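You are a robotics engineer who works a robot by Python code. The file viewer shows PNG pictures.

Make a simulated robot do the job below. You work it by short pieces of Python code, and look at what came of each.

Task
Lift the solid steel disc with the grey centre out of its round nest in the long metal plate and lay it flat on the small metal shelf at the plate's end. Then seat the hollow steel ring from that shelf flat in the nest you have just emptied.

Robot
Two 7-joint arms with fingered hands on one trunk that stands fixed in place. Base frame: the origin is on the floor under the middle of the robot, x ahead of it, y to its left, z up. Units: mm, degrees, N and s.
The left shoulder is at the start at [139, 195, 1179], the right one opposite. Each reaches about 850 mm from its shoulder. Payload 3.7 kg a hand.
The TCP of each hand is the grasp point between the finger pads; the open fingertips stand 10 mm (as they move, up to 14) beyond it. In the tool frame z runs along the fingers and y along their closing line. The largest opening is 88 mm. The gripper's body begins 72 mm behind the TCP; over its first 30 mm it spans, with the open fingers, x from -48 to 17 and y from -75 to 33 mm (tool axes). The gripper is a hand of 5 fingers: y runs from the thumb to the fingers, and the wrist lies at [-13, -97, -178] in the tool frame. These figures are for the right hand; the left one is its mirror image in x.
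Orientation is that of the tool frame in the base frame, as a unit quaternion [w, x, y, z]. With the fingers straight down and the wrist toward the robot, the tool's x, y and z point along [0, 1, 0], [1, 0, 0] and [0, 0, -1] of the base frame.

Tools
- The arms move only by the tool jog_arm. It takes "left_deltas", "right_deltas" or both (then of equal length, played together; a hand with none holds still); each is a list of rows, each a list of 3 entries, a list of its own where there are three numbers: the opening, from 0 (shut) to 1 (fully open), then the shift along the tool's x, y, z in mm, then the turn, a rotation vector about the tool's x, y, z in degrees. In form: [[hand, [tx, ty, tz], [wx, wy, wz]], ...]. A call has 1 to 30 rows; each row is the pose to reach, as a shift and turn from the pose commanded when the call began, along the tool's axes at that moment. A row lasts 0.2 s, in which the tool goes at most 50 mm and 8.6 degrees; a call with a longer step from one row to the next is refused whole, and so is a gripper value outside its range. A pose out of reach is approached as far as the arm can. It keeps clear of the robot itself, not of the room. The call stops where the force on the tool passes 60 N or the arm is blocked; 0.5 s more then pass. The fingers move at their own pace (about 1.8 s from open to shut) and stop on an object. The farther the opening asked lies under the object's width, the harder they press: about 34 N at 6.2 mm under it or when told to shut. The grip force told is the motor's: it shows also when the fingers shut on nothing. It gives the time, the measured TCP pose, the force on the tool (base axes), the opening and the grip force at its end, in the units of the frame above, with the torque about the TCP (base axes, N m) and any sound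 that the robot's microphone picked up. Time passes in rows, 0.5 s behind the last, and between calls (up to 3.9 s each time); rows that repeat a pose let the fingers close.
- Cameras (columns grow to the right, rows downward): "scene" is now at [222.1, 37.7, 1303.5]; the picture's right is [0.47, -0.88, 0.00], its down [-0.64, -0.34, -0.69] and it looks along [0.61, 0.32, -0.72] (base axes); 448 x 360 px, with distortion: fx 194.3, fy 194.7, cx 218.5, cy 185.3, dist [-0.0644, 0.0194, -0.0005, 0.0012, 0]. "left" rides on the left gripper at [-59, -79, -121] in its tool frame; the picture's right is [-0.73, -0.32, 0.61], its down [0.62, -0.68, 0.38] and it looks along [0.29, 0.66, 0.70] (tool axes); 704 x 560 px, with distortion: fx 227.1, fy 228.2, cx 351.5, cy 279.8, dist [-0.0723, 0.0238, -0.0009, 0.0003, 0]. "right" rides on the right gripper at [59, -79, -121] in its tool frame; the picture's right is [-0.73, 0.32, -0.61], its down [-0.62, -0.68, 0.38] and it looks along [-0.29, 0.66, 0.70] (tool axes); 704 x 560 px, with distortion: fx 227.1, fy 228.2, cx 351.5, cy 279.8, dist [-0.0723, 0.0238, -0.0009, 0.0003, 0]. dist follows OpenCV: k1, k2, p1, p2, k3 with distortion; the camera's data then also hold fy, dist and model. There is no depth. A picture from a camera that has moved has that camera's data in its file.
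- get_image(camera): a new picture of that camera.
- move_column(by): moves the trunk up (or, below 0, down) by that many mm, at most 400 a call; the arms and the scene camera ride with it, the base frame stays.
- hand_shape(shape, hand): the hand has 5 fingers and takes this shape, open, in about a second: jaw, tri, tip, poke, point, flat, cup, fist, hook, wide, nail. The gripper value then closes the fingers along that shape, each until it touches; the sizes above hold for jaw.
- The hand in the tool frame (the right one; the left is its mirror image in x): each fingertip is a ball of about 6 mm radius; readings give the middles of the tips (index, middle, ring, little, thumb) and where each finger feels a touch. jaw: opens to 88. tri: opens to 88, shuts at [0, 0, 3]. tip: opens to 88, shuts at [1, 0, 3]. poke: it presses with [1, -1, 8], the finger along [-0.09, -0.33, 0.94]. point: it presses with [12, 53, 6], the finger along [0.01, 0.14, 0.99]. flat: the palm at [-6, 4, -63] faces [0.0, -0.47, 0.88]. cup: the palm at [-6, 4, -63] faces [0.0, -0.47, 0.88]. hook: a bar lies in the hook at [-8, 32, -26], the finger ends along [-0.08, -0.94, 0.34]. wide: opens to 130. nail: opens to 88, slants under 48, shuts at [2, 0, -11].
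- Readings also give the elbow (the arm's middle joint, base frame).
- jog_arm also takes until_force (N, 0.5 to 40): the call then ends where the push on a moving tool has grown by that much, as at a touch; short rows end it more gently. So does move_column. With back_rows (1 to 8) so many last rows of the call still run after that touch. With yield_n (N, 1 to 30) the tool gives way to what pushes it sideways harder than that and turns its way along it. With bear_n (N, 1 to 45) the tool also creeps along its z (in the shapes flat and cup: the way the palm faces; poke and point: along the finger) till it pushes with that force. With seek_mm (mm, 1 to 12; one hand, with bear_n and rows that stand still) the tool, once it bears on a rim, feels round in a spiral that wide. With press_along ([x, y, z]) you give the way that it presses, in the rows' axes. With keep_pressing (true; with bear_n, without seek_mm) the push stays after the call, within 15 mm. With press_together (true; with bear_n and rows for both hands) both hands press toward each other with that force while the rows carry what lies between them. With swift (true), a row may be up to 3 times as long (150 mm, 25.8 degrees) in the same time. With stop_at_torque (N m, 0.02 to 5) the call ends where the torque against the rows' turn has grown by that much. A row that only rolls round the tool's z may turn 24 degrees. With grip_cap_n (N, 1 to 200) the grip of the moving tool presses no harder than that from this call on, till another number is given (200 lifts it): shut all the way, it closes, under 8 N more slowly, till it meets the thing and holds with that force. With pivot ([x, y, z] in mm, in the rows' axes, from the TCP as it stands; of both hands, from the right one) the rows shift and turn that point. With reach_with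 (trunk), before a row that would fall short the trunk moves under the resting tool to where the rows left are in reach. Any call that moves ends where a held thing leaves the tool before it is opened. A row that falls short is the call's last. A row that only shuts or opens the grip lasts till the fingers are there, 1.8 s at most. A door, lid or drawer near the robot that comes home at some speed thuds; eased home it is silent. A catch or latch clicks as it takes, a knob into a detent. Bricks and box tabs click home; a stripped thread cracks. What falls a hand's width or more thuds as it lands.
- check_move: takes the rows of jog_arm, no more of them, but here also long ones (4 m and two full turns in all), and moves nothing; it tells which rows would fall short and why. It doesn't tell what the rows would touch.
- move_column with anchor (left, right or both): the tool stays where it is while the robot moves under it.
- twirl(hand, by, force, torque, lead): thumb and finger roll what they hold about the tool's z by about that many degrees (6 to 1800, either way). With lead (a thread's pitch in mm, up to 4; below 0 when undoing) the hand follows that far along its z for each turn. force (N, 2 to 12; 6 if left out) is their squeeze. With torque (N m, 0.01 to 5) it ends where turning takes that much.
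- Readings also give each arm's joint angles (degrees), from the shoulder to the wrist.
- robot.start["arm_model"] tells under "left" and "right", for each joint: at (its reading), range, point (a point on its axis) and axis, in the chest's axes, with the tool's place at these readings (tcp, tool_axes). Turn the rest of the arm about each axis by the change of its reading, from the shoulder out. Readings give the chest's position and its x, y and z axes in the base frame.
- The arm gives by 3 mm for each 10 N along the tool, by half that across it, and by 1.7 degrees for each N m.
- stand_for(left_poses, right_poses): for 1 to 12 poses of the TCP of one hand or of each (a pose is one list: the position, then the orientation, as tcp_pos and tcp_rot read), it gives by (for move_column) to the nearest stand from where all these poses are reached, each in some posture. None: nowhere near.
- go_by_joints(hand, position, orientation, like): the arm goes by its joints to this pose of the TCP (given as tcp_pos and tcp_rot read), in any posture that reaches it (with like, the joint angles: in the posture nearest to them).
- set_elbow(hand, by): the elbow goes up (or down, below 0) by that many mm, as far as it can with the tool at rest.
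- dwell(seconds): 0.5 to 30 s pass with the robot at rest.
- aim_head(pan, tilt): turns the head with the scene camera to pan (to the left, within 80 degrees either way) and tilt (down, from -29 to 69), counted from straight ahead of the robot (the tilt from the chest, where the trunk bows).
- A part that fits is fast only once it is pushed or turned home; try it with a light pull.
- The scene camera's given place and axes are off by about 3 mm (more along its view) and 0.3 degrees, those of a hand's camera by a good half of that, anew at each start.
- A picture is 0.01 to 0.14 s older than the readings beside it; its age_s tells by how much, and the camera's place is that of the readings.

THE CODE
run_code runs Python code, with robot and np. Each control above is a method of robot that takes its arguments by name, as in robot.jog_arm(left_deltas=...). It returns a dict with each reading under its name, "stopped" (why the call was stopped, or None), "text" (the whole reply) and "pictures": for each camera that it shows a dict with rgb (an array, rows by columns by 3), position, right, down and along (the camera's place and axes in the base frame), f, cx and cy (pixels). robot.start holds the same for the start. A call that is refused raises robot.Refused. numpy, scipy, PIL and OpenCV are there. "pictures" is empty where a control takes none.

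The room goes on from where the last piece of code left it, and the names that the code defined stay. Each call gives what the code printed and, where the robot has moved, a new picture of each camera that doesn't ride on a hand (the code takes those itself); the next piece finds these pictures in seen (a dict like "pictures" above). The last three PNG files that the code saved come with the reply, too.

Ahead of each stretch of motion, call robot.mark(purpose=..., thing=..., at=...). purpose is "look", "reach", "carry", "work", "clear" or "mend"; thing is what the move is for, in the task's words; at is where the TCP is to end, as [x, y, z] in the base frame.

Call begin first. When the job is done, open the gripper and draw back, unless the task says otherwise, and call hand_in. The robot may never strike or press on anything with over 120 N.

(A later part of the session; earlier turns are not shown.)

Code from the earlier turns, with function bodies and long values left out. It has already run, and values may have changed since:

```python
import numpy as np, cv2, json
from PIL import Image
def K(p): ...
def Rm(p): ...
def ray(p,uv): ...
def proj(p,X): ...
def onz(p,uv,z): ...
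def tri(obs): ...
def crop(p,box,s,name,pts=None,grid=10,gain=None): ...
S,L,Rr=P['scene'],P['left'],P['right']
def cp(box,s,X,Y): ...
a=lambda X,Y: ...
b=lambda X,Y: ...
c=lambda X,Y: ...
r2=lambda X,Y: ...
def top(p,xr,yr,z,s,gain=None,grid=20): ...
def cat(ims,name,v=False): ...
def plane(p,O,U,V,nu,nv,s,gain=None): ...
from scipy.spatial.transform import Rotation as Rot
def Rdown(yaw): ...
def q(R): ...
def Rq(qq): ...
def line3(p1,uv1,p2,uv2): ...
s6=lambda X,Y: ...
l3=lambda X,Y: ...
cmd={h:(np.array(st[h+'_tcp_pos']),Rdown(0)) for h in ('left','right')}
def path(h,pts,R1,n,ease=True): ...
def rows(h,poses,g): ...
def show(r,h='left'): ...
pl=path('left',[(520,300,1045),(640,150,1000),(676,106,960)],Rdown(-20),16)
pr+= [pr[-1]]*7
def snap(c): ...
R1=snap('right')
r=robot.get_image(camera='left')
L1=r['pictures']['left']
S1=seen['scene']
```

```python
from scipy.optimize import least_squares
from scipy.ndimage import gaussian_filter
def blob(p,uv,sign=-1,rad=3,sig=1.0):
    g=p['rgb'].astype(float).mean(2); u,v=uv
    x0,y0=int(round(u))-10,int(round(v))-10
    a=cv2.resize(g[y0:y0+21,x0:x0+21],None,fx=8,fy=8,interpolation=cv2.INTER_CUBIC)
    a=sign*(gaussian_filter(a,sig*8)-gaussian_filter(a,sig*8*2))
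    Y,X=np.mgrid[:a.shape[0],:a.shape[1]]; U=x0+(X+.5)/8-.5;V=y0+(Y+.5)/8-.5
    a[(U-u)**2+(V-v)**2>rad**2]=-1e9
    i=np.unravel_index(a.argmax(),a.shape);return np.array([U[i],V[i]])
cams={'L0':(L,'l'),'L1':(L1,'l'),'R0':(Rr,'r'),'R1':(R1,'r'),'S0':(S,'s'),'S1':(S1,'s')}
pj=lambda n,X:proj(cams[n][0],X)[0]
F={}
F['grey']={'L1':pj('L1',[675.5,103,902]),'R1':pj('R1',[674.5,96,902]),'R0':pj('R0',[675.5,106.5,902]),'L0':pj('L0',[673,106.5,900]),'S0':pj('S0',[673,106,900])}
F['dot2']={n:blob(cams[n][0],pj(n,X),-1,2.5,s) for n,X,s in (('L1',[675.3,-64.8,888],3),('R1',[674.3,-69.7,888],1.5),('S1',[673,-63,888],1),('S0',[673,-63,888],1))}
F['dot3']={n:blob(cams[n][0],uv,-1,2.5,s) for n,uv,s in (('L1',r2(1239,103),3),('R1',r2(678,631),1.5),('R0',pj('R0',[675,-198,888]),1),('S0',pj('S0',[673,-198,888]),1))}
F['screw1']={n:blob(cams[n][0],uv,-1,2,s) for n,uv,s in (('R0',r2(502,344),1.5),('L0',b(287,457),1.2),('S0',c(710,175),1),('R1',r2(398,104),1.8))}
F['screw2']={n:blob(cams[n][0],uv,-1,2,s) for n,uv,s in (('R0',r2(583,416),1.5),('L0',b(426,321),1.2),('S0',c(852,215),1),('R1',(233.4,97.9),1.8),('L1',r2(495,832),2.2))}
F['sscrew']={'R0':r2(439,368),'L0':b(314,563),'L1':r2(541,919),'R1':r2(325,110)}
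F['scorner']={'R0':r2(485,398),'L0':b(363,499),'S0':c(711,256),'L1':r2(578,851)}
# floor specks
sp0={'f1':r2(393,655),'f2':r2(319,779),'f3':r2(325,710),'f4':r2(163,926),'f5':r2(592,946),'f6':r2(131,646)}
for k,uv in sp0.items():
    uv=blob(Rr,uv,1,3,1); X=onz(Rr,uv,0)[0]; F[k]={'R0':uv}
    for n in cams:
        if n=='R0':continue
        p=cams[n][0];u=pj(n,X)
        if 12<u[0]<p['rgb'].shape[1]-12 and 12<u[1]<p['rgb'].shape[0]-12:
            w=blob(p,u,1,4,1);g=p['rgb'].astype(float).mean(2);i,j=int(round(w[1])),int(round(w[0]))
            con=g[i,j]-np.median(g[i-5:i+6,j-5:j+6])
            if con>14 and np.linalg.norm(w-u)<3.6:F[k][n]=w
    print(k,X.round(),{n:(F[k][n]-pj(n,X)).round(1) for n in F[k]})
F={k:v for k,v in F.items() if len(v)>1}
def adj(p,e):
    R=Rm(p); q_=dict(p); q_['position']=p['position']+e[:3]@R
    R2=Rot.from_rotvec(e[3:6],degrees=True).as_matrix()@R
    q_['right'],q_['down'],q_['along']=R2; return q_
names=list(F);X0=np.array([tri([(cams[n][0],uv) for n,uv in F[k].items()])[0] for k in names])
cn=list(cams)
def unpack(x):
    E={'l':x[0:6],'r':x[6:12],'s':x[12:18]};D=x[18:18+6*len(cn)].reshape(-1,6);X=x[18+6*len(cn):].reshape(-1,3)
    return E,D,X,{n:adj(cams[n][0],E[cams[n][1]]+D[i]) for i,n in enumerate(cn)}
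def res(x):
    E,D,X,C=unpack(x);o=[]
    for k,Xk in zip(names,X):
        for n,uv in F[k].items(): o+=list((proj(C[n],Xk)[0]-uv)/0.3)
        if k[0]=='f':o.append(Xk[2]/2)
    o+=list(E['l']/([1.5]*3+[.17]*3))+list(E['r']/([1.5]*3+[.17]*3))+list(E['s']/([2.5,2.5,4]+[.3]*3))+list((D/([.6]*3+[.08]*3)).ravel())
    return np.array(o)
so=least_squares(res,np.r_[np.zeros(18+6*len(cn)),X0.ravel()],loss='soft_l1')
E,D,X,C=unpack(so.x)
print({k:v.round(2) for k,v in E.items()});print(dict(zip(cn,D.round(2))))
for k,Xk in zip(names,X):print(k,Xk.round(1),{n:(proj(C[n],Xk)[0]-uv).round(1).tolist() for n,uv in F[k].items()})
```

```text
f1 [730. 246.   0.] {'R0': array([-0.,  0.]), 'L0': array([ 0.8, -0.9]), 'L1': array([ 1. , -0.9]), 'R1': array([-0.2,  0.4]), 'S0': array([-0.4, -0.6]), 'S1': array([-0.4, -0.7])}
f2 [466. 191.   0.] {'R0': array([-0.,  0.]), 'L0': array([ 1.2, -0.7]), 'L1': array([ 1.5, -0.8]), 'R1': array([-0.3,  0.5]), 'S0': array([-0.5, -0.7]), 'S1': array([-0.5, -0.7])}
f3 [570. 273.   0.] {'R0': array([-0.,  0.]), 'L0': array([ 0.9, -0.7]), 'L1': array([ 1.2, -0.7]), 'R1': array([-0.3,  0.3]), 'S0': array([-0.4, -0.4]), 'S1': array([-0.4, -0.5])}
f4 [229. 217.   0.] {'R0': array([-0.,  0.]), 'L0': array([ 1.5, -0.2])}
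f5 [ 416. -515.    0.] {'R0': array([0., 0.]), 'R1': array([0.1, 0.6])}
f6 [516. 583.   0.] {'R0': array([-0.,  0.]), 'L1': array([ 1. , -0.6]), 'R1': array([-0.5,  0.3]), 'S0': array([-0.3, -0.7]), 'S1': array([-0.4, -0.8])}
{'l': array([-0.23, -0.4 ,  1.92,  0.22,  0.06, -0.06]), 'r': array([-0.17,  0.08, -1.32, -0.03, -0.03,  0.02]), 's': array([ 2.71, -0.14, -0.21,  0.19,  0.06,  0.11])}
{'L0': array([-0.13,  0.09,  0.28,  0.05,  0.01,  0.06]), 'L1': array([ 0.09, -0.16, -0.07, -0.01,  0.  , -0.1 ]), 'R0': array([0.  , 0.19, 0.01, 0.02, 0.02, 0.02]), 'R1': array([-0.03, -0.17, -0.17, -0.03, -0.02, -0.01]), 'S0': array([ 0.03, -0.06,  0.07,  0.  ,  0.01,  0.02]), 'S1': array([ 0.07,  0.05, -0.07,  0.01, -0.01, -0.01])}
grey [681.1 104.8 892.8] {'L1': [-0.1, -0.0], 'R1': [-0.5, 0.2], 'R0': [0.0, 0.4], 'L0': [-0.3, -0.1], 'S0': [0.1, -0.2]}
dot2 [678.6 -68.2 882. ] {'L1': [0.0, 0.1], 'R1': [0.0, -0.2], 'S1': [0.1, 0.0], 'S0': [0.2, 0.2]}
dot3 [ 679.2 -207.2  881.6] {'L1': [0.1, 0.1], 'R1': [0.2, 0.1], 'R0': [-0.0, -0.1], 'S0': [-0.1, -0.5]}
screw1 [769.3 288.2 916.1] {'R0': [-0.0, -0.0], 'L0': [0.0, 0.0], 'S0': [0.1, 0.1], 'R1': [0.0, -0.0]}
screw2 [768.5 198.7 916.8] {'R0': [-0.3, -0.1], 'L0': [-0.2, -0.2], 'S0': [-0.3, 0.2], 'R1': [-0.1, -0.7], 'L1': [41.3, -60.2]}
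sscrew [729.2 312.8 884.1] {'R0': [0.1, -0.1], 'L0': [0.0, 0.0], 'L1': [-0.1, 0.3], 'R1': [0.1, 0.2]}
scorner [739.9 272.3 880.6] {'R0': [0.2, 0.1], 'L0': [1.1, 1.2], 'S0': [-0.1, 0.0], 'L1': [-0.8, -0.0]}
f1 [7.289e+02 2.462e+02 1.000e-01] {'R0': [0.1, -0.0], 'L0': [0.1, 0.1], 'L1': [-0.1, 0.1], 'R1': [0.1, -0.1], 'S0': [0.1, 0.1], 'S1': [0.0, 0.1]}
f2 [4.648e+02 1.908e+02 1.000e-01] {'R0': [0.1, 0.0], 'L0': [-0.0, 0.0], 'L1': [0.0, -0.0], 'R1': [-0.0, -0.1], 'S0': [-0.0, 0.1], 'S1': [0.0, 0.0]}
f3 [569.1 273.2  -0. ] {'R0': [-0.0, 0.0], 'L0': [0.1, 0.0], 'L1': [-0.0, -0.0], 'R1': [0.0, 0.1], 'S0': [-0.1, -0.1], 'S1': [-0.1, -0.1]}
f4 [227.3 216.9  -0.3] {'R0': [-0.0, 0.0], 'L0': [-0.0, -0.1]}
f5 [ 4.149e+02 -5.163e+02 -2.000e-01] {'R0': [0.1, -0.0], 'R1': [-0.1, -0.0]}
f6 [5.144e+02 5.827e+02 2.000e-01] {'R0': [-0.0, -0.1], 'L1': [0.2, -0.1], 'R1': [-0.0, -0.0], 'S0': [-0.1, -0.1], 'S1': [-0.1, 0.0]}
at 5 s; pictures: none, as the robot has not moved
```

```python
F['screw1']['L1']=F['screw2'].pop('L1')
so=least_squares(res,so.x,loss='soft_l1')
E,D,X,C=unpack(so.x)
print({k:v.round(2) for k,v in E.items()})
for k,Xk in list(zip(names,X))[:7]:print(k,Xk.round(1),{n:(proj(C[n],Xk)[0]-uv).round(1).tolist() for n,uv in F[k].items()})
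def edge_x(p,z,x0,ys,w=8,sign=None):
    xs=np.arange(x0-w,x0+w,.1);g=p['rgb'].astype('f4').mean(2);pr_=0
    for y in ys:
        uv=proj(p,np.c_[xs,np.full_like(xs,y),np.full_like(xs,z)]).astype('f4')
        pr_=pr_+cv2.remap(g,uv[None,:,0],uv[None,:,1],cv2.INTER_CUBIC)[0]
    d=np.gradient(gaussian_filter(pr_/len(ys),4));return xs,pr_/len(ys),d
import matplotlib;matplotlib.use('Agg');import matplotlib.pyplot as plt
fig,ax=plt.subplots(2,2,figsize=(14,9))
for n in ('L1','R0','R1','S0','L0'):
    for j,x0 in enumerate((627,735)):
        xs,v,d=edge_x(C[n],885,x0,np.arange(10,60,1.),12);ax[0,j].plot(xs,v,label=n);ax[1,j].plot(xs,d)
ax[0,0].legend();[a_.grid() for a_ in ax.ravel()];plt.savefig('a.png')
cat([top(C[n],(620,740),(-95,25),885,5,grid=10) for n in ('L1','R1','S1')],'b.png')
cat([top(C[n],(510,630),(437,557),894,5,grid=10) for n in ('L0','S0','S1')],'c.png')
```

```text
{'l': array([-0.37, -0.23,  2.01,  0.21,  0.04, -0.07]), 'r': array([-0.09,  0.32, -1.51, -0.04, -0.03,  0.02]), 's': array([ 2.5 , -0.04, -0.38,  0.18,  0.05,  0.1 ])}
grey [681.1 105.  892.8] {'L1': [0.0, -0.1], 'R1': [-0.6, 0.1], 'R0': [-0.0, 0.2], 'L0': [-0.4, -0.1], 'S0': [0.1, -0.3]}
dot2 [678.9 -68.2 881.6] {'L1': [0.0, 0.0], 'R1': [0.0, -0.2], 'S1': [0.1, 0.0], 'S0': [0.2, 0.2]}
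dot3 [ 679.4 -207.5  881.3] {'L1': [0.1, 0.1], 'R1': [0.2, 0.1], 'R0': [-0.1, -0.1], 'S0': [-0.1, -0.4]}
screw1 [768.8 288.3 916.6] {'R0': [-0.1, -0.1], 'L0': [-0.0, -0.1], 'S0': [0.1, 0.0], 'R1': [-0.2, -0.3], 'L1': [0.3, -0.3]}
screw2 [769.  198.2 916.1] {'R0': [-0.2, 0.1], 'L0': [-0.1, -0.1], 'S0': [-0.2, 0.3], 'R1': [0.2, -0.1]}
sscrew [729.  312.8 884.2] {'R0': [0.1, -0.1], 'L0': [0.0, -0.0], 'L1': [-0.1, 0.4], 'R1': [0.1, 0.3]}
scorner [739.8 272.3 880.6] {'R0': [0.2, 0.1], 'L0': [1.1, 1.2], 'S0': [-0.0, 0.0], 'L1': [-0.7, -0.0]}
Traceback (most recent call last):
  File "code12", line 13, in <module>
    import matplotlib;matplotlib.use('Agg');import matplotlib.pyplot as plt
    ^^^^^^^^^^^^^^^^^
ModuleNotFoundError: No module named 'matplotlib'
at 5 s; pictures: none, as the robot has not moved
```

```python
for n in ('L1','R0','R1','S0','L0'):
    for j,x0 in enumerate((627,735)):
        xs,v,d=edge_x(C[n],885,x0,np.arange(10,60,1.),12)
        ad=np.abs(d);pk=[i for i in range(1,len(d)-1) if ad[i]>ad[i-1] and ad[i]>=ad[i+1] and ad[i]>.25*ad.max()]
        print(n,[(round(xs[i],1),round(float(d[i]),2)) for i in pk], 'slope',round((x0-C[n]['position'][0])/(C[n]['position'][2]-885),2))
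cat([top(C[n],(620,740),(-95,25),885,5,grid=10) for n in ('L1','R1','S1')],'b.png')
cat([top(C[n],(510,630),(437,557),894,5,grid=10) for n in ('L0','S0','S1')],'c.png')
cat([top(C[n],(620,740),(45,165),885,5,grid=10) for n in ('L1','R1','R0')],'a.png')
```

```text
L1 [(np.float64(625.8), 6.13)] slope 0.21
L1 [(np.float64(735.2), 0.95)] slope 0.76
R0 [(np.float64(618.6), 2.82), (np.float64(626.5), 2.31)] slope 0.55
R0 [(np.float64(735.3), 1.43), (np.float64(746.1), -1.18)] slope 0.87
R1 [(np.float64(617.7), 3.75)] slope 0.6
R1 [(np.float64(734.9), 1.75), (np.float64(743.8), -1.74), (np.float64(746.4), 0.46)] slope 0.96
S0 [(np.float64(625.6), 1.38)] slope 0.96
S0 [(np.float64(743.3), -1.93)] slope 1.22
L0 [(np.float64(616.0), -0.04), (np.float64(626.0), 0.06), (np.float64(628.9), 0.03), (np.float64(631.6), -0.02)] slope 1.04
L0 [(np.float64(738.7), -1.51)] slope 1.38
at 5 s; pictures: b.png, c.png, a.png
```

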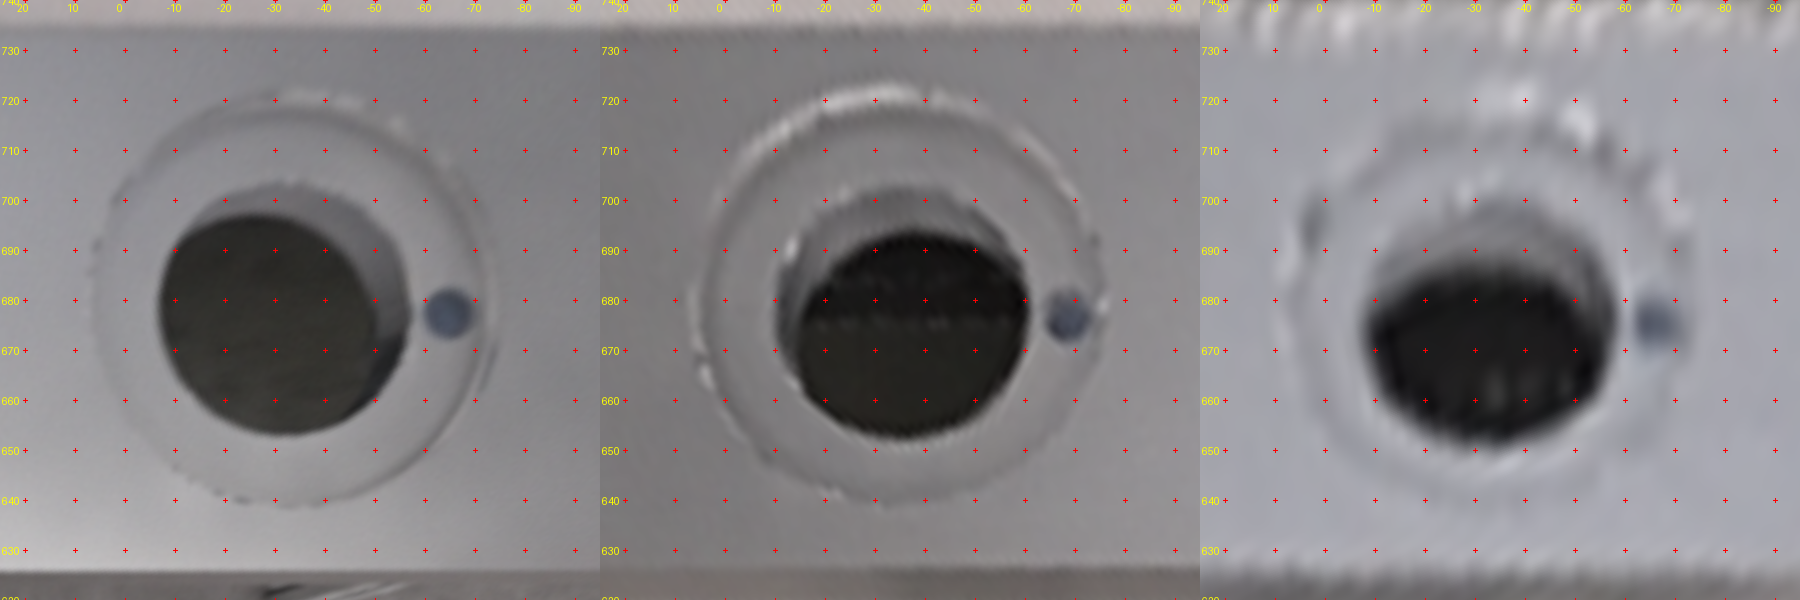

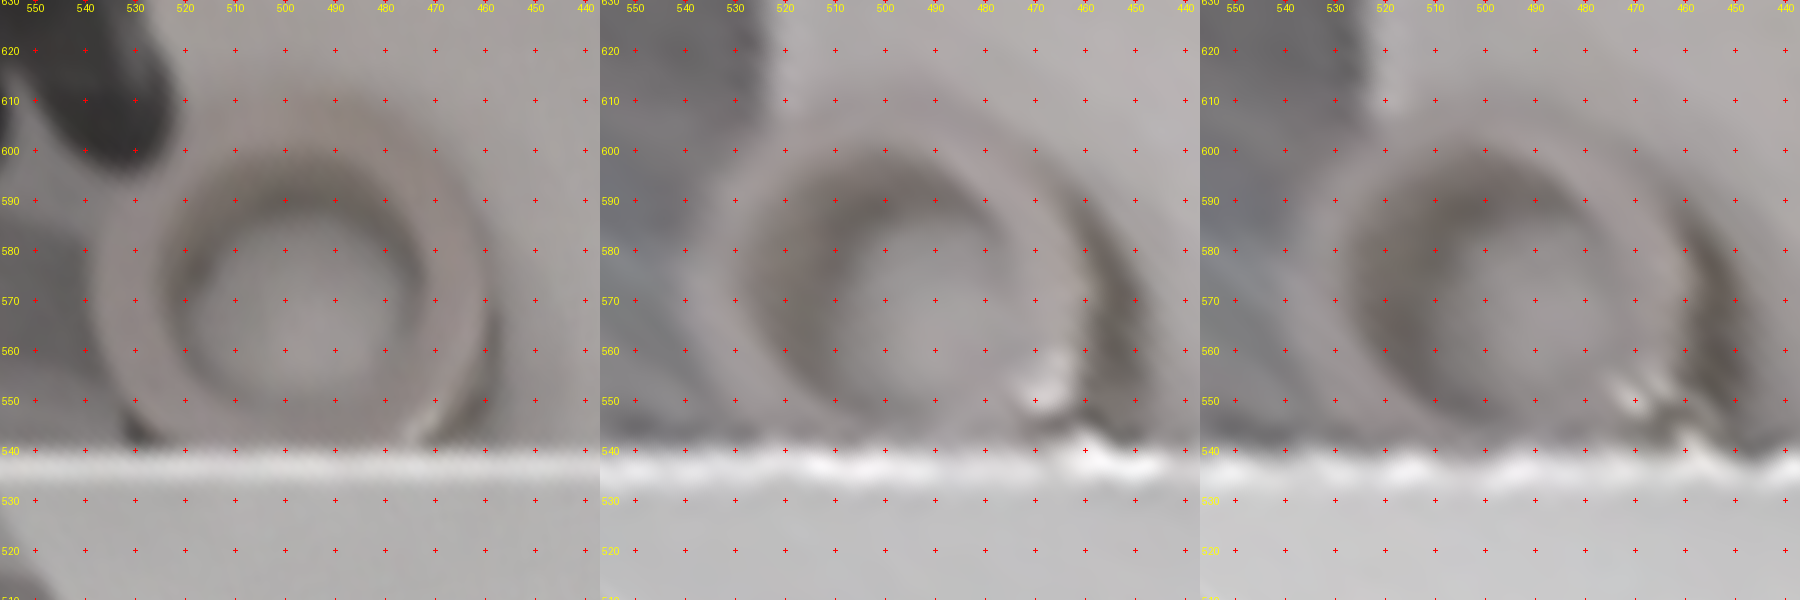

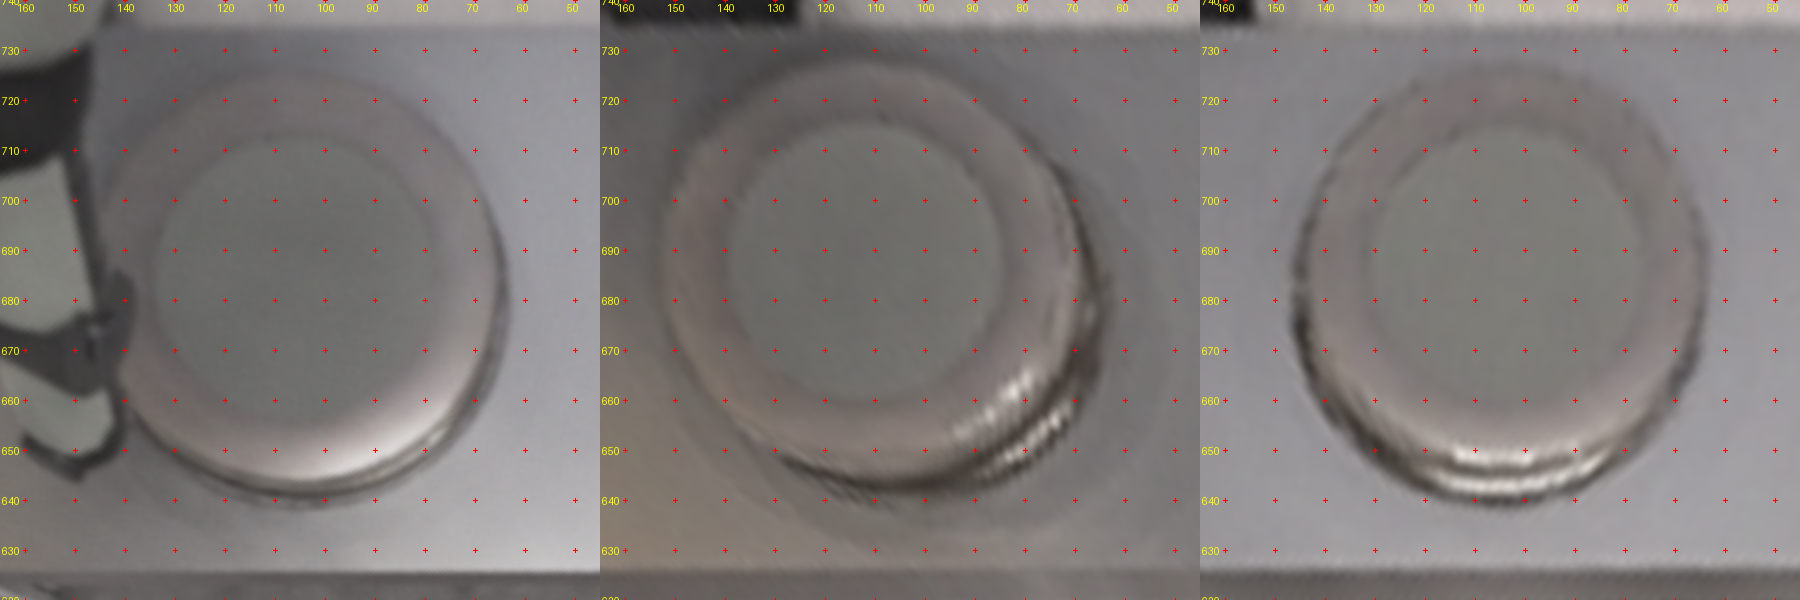

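```python
def sync(r,h='left'):
    cmd[h]=(np.array(r[h+'_tcp_pos']),Rq(r[h+'_tcp_rot']))
def brief(r,h='left'):
    print('\n'.join(l for l in r['text'].split('\n') if not l.startswith('right' if h=='left' else 'left') and not l.startswith(('chest axes','head','trunk'))))
cmd['left']=(np.array([679.1,104.9,959.2]),Rdown(-20))
pl=path('left',[(681,105,905)],Rdown(-20),5)
ck=robot.check_move(left_deltas=rows('left',pl+[(np.array([681,105,892.]),Rdown(-20))],1))['text'];print(ck)
if ck.startswith('every row'):
    r=robot.jog_arm(left_deltas=rows('left',pl,1));brief(r);sync(r)
    L2=adj(snap('left'),E['l']);R2=adj(snap('right'),E['r'])
    cat([top(p,(620,740),(45,165),893,6,grid=10) for p in (L2,R2)],'a.png')
    crop(L2,(300,220,480,440),5,'b.png')
    crop(R2,(160,90,290,200),8,'c.png')
```

```text
every row is in reach
left fingertips at the last pose, as now bent (base frame): [[723.0, 82.0, 891.0], [729.0, 95.0, 890.0], [681.0, 127.0, 940.0], [684.0, 137.0, 945.0], [633.0, 122.0, 892.0]]
clock: 6.0
left_tcp_pos: [680.6, 106.2, 906.2]
left_tcp_rot: [0.0, 0.819, 0.573, -0.002]
left_ft_force: [-1.0, 0.1, -0.5]
left_torque: [-0.05, -0.01, 0.0]
left_opening: 86.2
left_grasp_force: 0.1
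left_shape: tri
left_fingertips: [[-7.0, 49.0, 1.6], [6.7, 50.0, 3.0], [20.8, -5.5, -47.1], [31.3, -7.1, -52.3], [0.4, -50.1, 1.3]]
left_joint angles: [-58.1, 146.2, 52.5, 97.7, 60.5, -35.5, 64.8]
left_elbow: [420.5, 360.4, 1230.9]
left joints allow a turn about the tool's z of: [10.0, -20.0]
chest position: [121.1, 0.5, 1185.0]
at 6 s; pictures: scene, a.png, b.png, c.png
```

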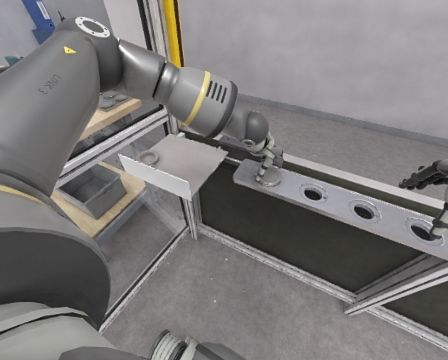

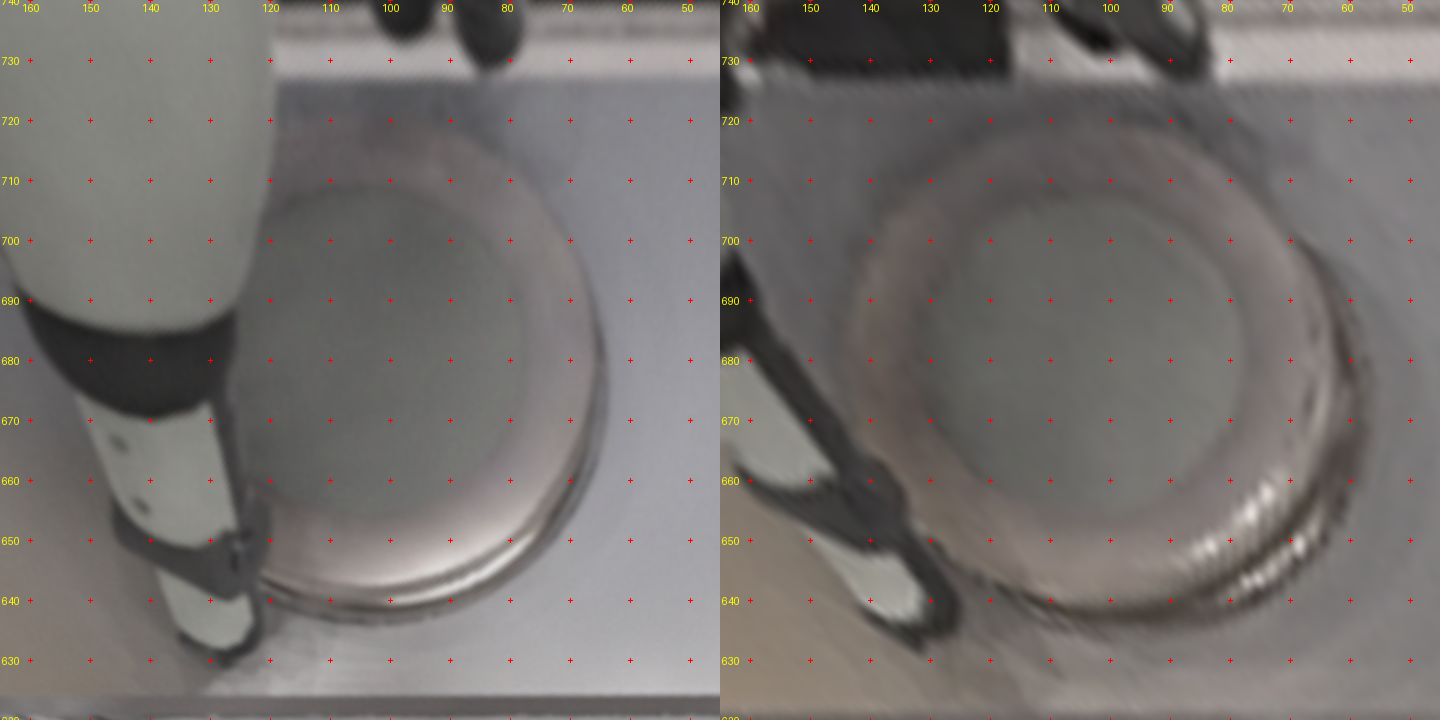

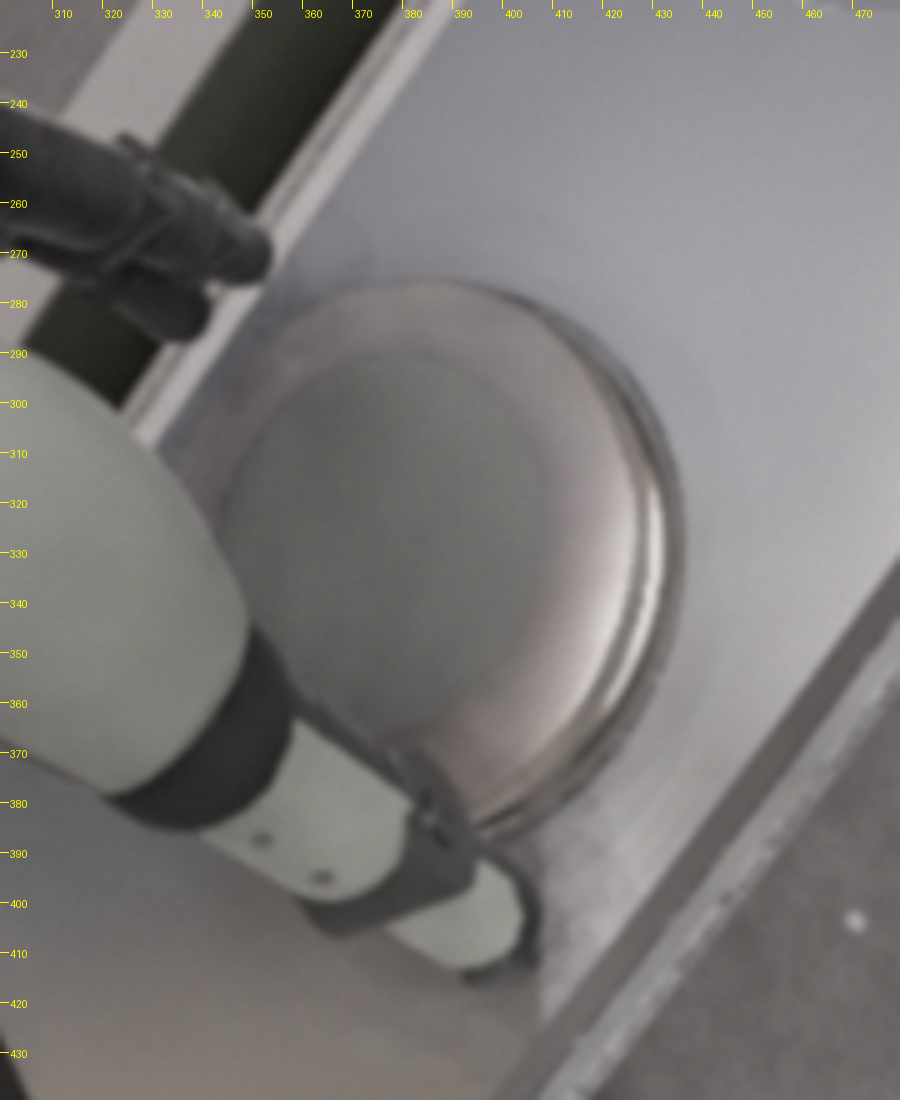

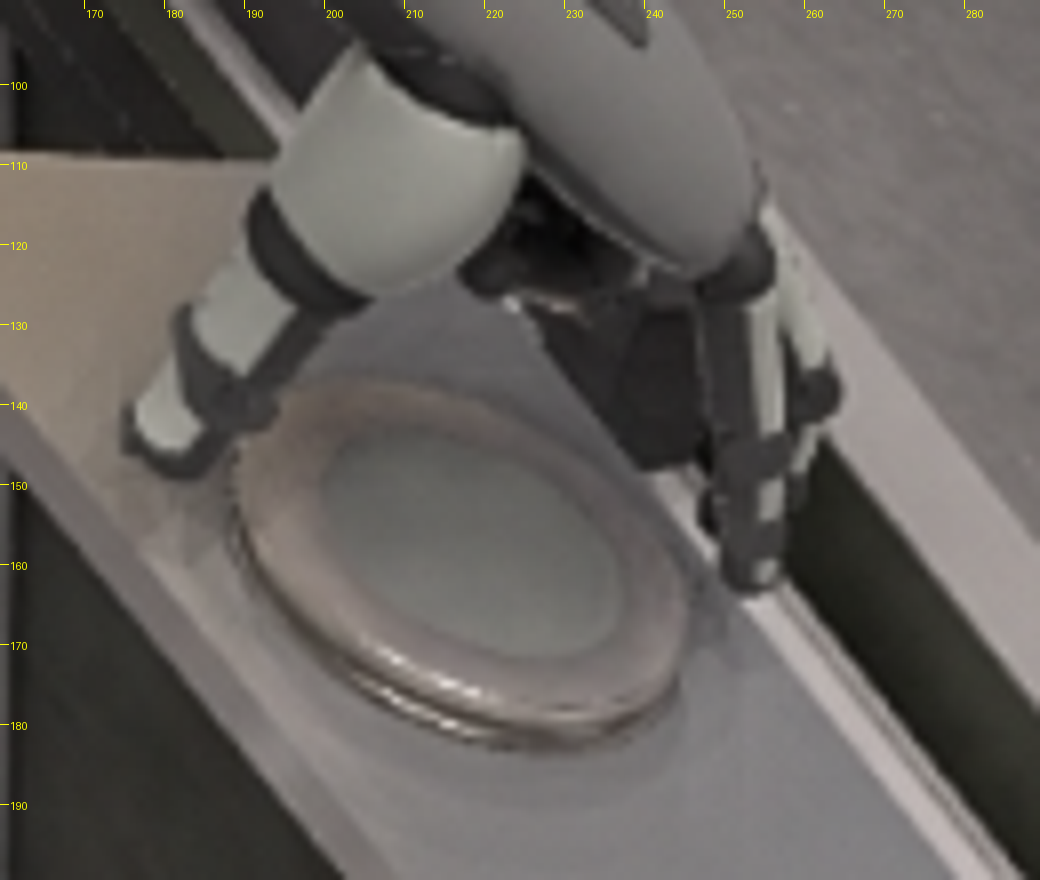

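```python
Rn=cmd['left'][1]
pl=[(np.array([681.3,104.9,z]),Rn) for z in (902,898.5,896,894,892,890.5,889)]
r=robot.jog_arm(left_deltas=rows('left',pl,1),until_force=3);brief(r);sync(r)
```

```text
clock: 7.9
left_tcp_pos: [679.8, 104.3, 893.0]
left_tcp_rot: [0.0, 0.819, 0.573, 0.0]
left_ft_force: [-0.6, -0.4, 1.6]
left_torque: [0.01, -0.05, -0.02]
left_opening: 86.1
left_grasp_force: 0.0
left_shape: tri
left_fingertips: [[-7.0, 49.0, 1.6], [6.7, 50.0, 3.0], [20.8, -5.5, -47.1], [31.3, -7.1, -52.3], [0.4, -50.1, 1.3]]
left_touch: [-, [9.7, 53.4, 8.5], -, -, -]
left_joint angles: [-59.7, 146.7, 52.5, 97.1, 58.2, -35.1, 66.4]
left_elbow: [424.5, 356.7, 1225.5]
left joints allow a turn about the tool's z of: [10.0, -20.0]
chest position: [120.9, 0.5, 1185.0]
stopped in row 7 (left hand): the force on the tool changed by as much as was asked; the commanded pose now lies on the row's line, as far along as the tool got
at 8 s; pictures: scene
```

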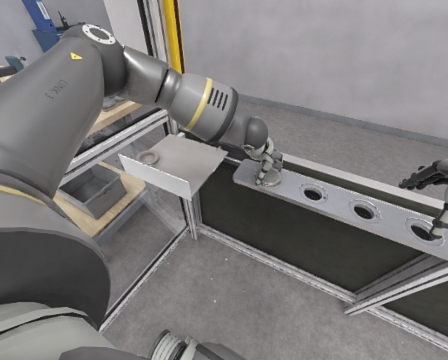

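```python
Z=[0,0,0]
r=robot.jog_arm(left_deltas=[[0,Z,Z]]*2,bear_n=3,grip_cap_n=25);brief(r);sync(r)
L3=adj(snap('left'),E['l']);R3=adj(snap('right'),E['r'])
crop(L3,(300,220,480,440),5,'b.png')
crop(R3,(160,100,290,200),8,'c.png')
```

```text
clock: 9.6
left_tcp_pos: [681.0, 103.9, 894.2]
left_tcp_rot: [0.002, 0.82, 0.573, 0.001]
left_ft_force: [-0.4, 1.1, 4.1]
left_mean force: [0.08, 0.24, 4.36]
left_torque: [0.01, -0.11, 0.01]
left_opening: 71.7
left_grasp_force: 24.9
left_shape: tri
left_fingertips: [[-8.3, 41.8, 2.4], [7.5, 41.6, 3.1], [20.7, -5.5, -51.5], [30.1, -7.3, -56.1], [0.1, -42.5, 2.6]]
left_touch: [[-7.8, 38.7, 2.0], [6.7, 39.8, 5.1], -, -, [-0.8, -38.9, 0.1]]
left_joint angles: [-59.8, 146.7, 52.6, 96.9, 57.9, -35.0, 66.6]
left_elbow: [429.9, 357.4, 1225.7]
left joints allow a turn about the tool's z of: [10.0, -20.0]
chest position: [120.6, 0.5, 1185.1]
at 10 s; pictures: scene, b.png, c.png
```

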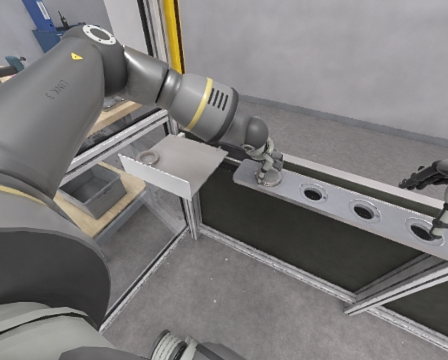

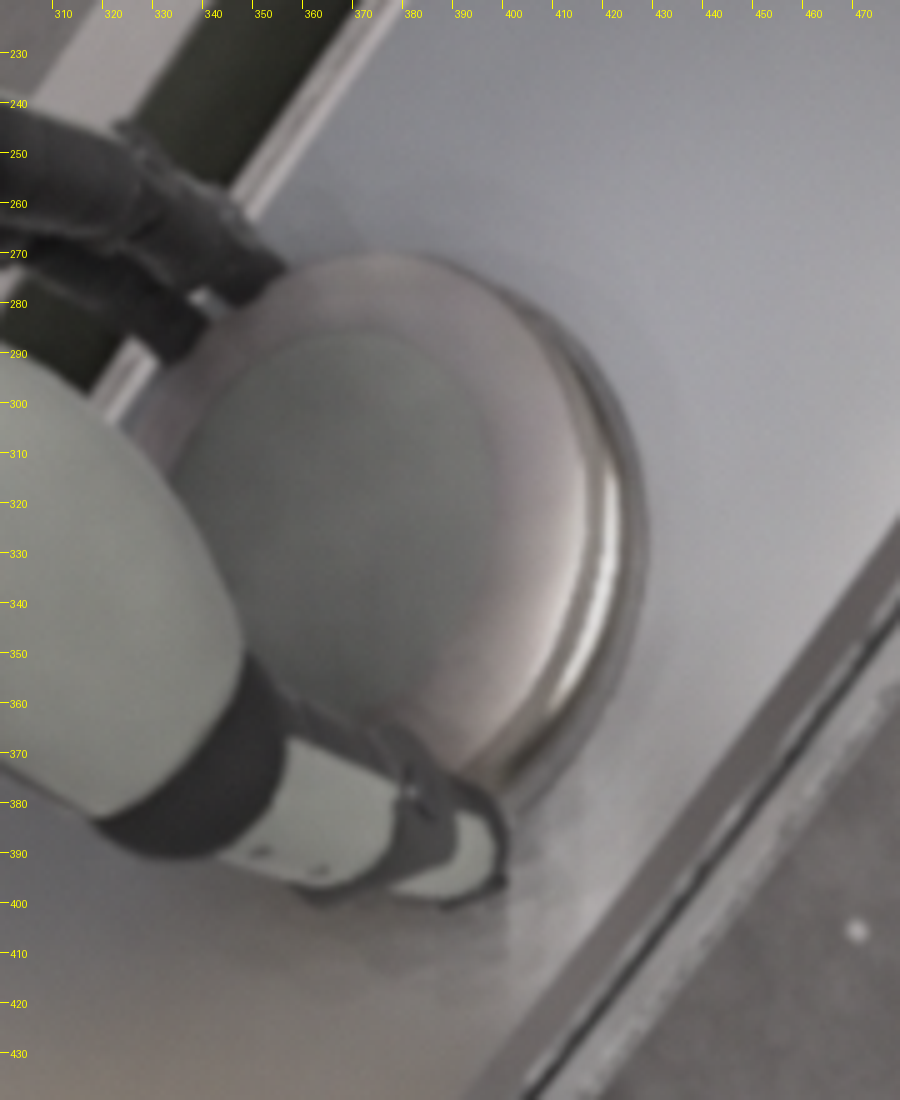

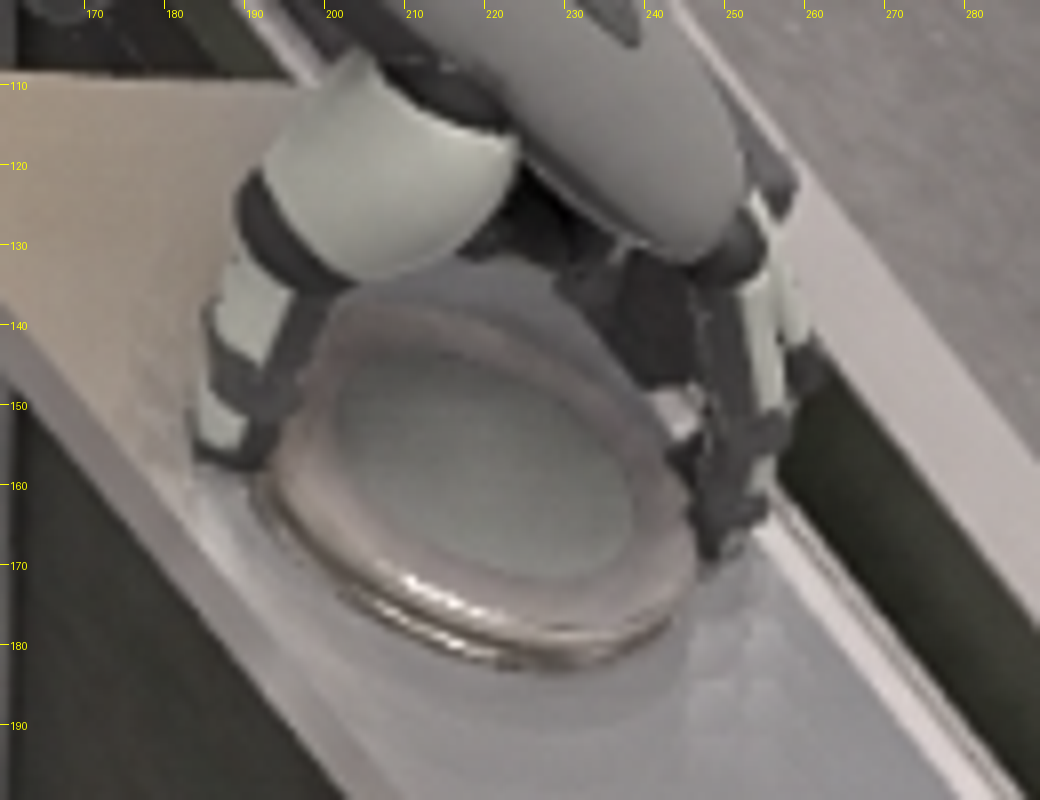

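```python
grasp_disc=cmd['left']
robot.mark(purpose='carry',thing='solid steel disc',at=[635,350,898])
p0,Rn=cmd['left']
pl=[(p0+[0,0,dz],Rn) for dz in (3,9,17,25,32)]
r=robot.jog_arm(left_deltas=rows('left',pl,0));brief(r);sync(r)
L4=adj(snap('left'),E['l']);R4=adj(snap('right'),E['r'])
crop(L4,(300,220,500,440),5,'b.png')
crop(R4,(160,90,290,200),8,'c.png')
```

```text
clock: 11.1
left_tcp_pos: [679.1, 104.4, 923.4]
left_tcp_rot: [-0.001, 0.82, 0.573, -0.001]
left_ft_force: [-0.1, 0.3, -3.5]
left_torque: [0.01, 0.0, 0.02]
left_opening: 71.7
left_grasp_force: 25.4
left_shape: tri
left_fingertips: [[-8.3, 41.8, 2.4], [7.5, 41.6, 3.1], [20.9, -4.6, -54.7], [30.7, -5.6, -58.1], [0.1, -42.5, 2.6]]
left_touch: [[-7.7, 39.4, 2.4], [7.0, 40.2, 2.3], -, -, [-0.2, -39.4, 0.9]]
left_joint angles: [-55.4, 146.2, 52.3, 98.7, 63.4, -36.1, 63.5]
left_elbow: [421.0, 360.5, 1248.2]
left joints allow a turn about the tool's z of: [10.0, -20.0]
chest position: [121.3, 0.5, 1185.0]
at 11 s; pictures: scene, b.png, c.png
```

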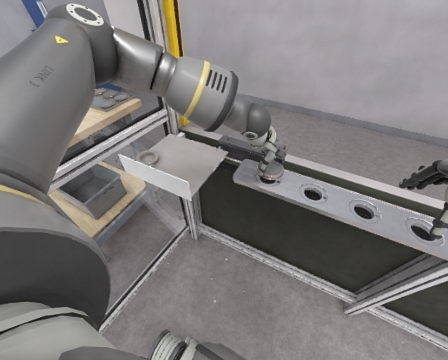

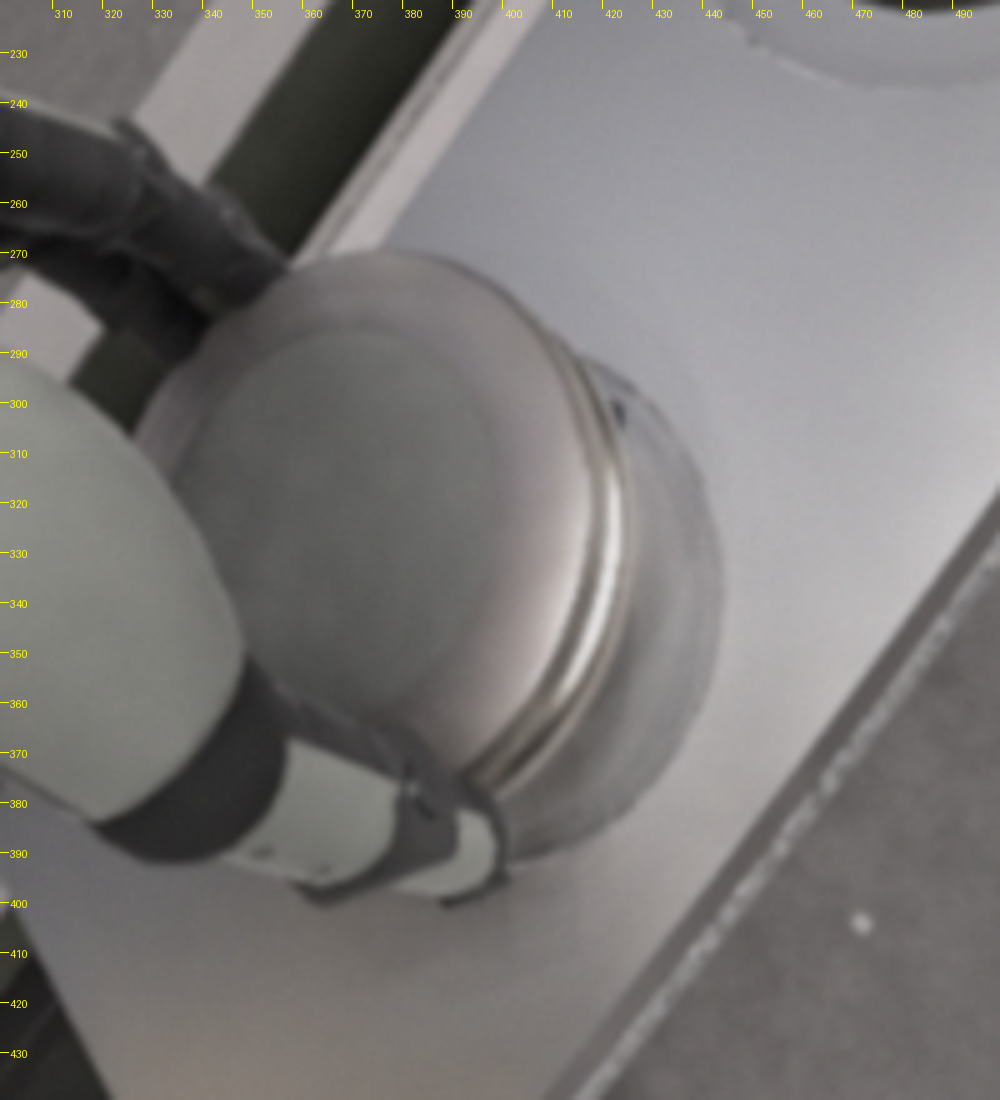

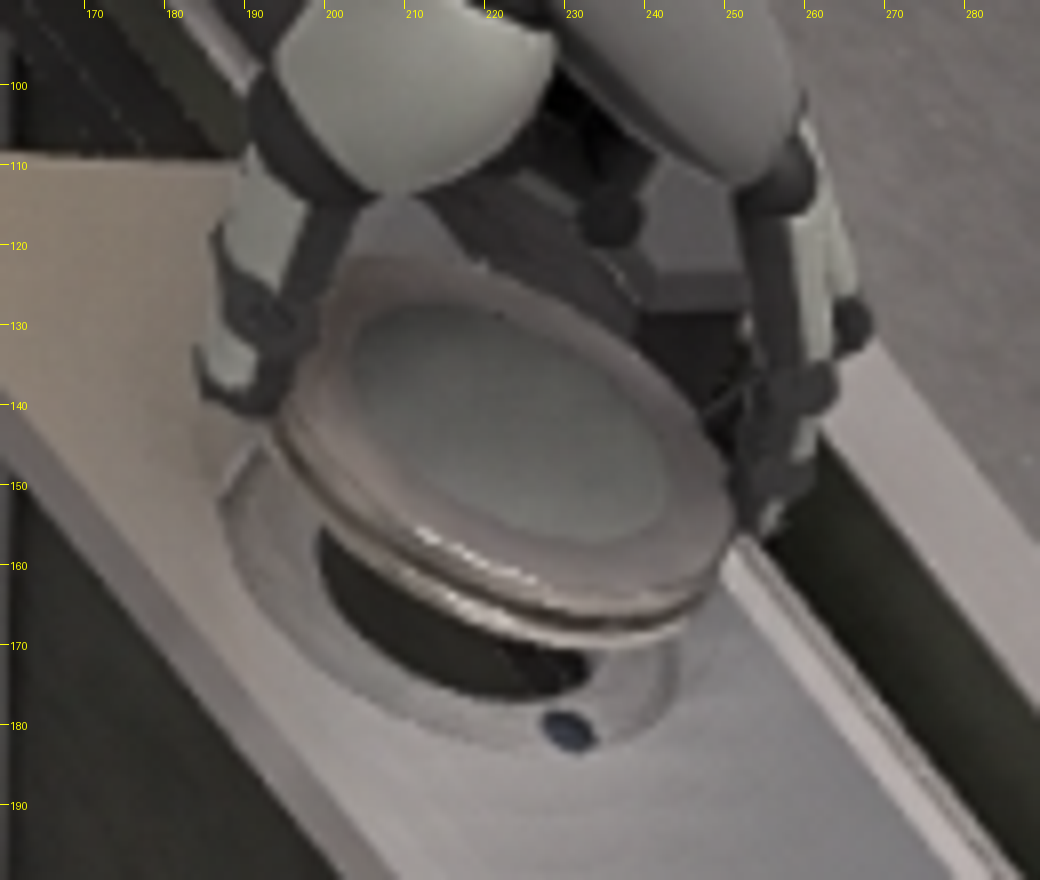

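```python
Rz=lambda a_:Rot.from_euler('z',a_,degrees=True)
Rs=Rz(12)*grasp_disc[1]
pl=path('left',[(668,170,940),(645,300,935),(638,348,910)],Rs,12)
ck=robot.check_move(left_deltas=rows('left',pl+[(np.array([638,348,892.]),Rs)],0))['text'];print(ck)
if ck.startswith('every row'):
    r=robot.jog_arm(left_deltas=rows('left',pl,0));brief(r);sync(r)
    L5=adj(snap('left'),E['l']);R5=adj(snap('right'),E['r'])
    Image.fromarray(L5['rgb']).resize((1408,1120),Image.BICUBIC).save('a.png')
    cat([top(R5,(620,740),(45,165),885,6,grid=10),top(R5,(620,740),(45,165),881.5,6,grid=10)],'b.png')
```

```text
every row is in reach
left fingertips at the last pose, as now bent (base frame): [[679.0, 334.0, 889.0], [681.0, 349.0, 889.0], [636.0, 369.0, 946.0], [637.0, 379.0, 950.0], [597.0, 353.0, 889.0]]
clock: 14.1
left_tcp_pos: [639.0, 349.0, 908.4]
left_tcp_rot: [0.005, 0.755, 0.655, 0.003]
left_ft_force: [0.2, 0.4, -3.0]
left_torque: [0.01, 0.02, 0.03]
left_opening: 71.7
left_grasp_force: 25.1
left_shape: tri
left_fingertips: [[-8.3, 41.8, 2.4], [9.1, 42.4, 2.8], [21.1, -4.1, -55.4], [30.7, -4.8, -59.5], [1.3, -42.0, 2.4]]
left_touch: [[-7.1, 39.3, 3.0], [6.7, 39.1, 3.1], -, -, [0.4, -38.5, 1.3]]
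left_joint angles: [-46.7, 115.5, 39.4, 101.4, 67.8, -29.3, 43.3]
left_elbow: [293.4, 486.5, 1230.7]
left joints allow a turn about the tool's z of: [0.0, -150.0]
chest position: [121.0, 0.6, 1185.4]
at 14 s; pictures: scene, a.png, b.png
```

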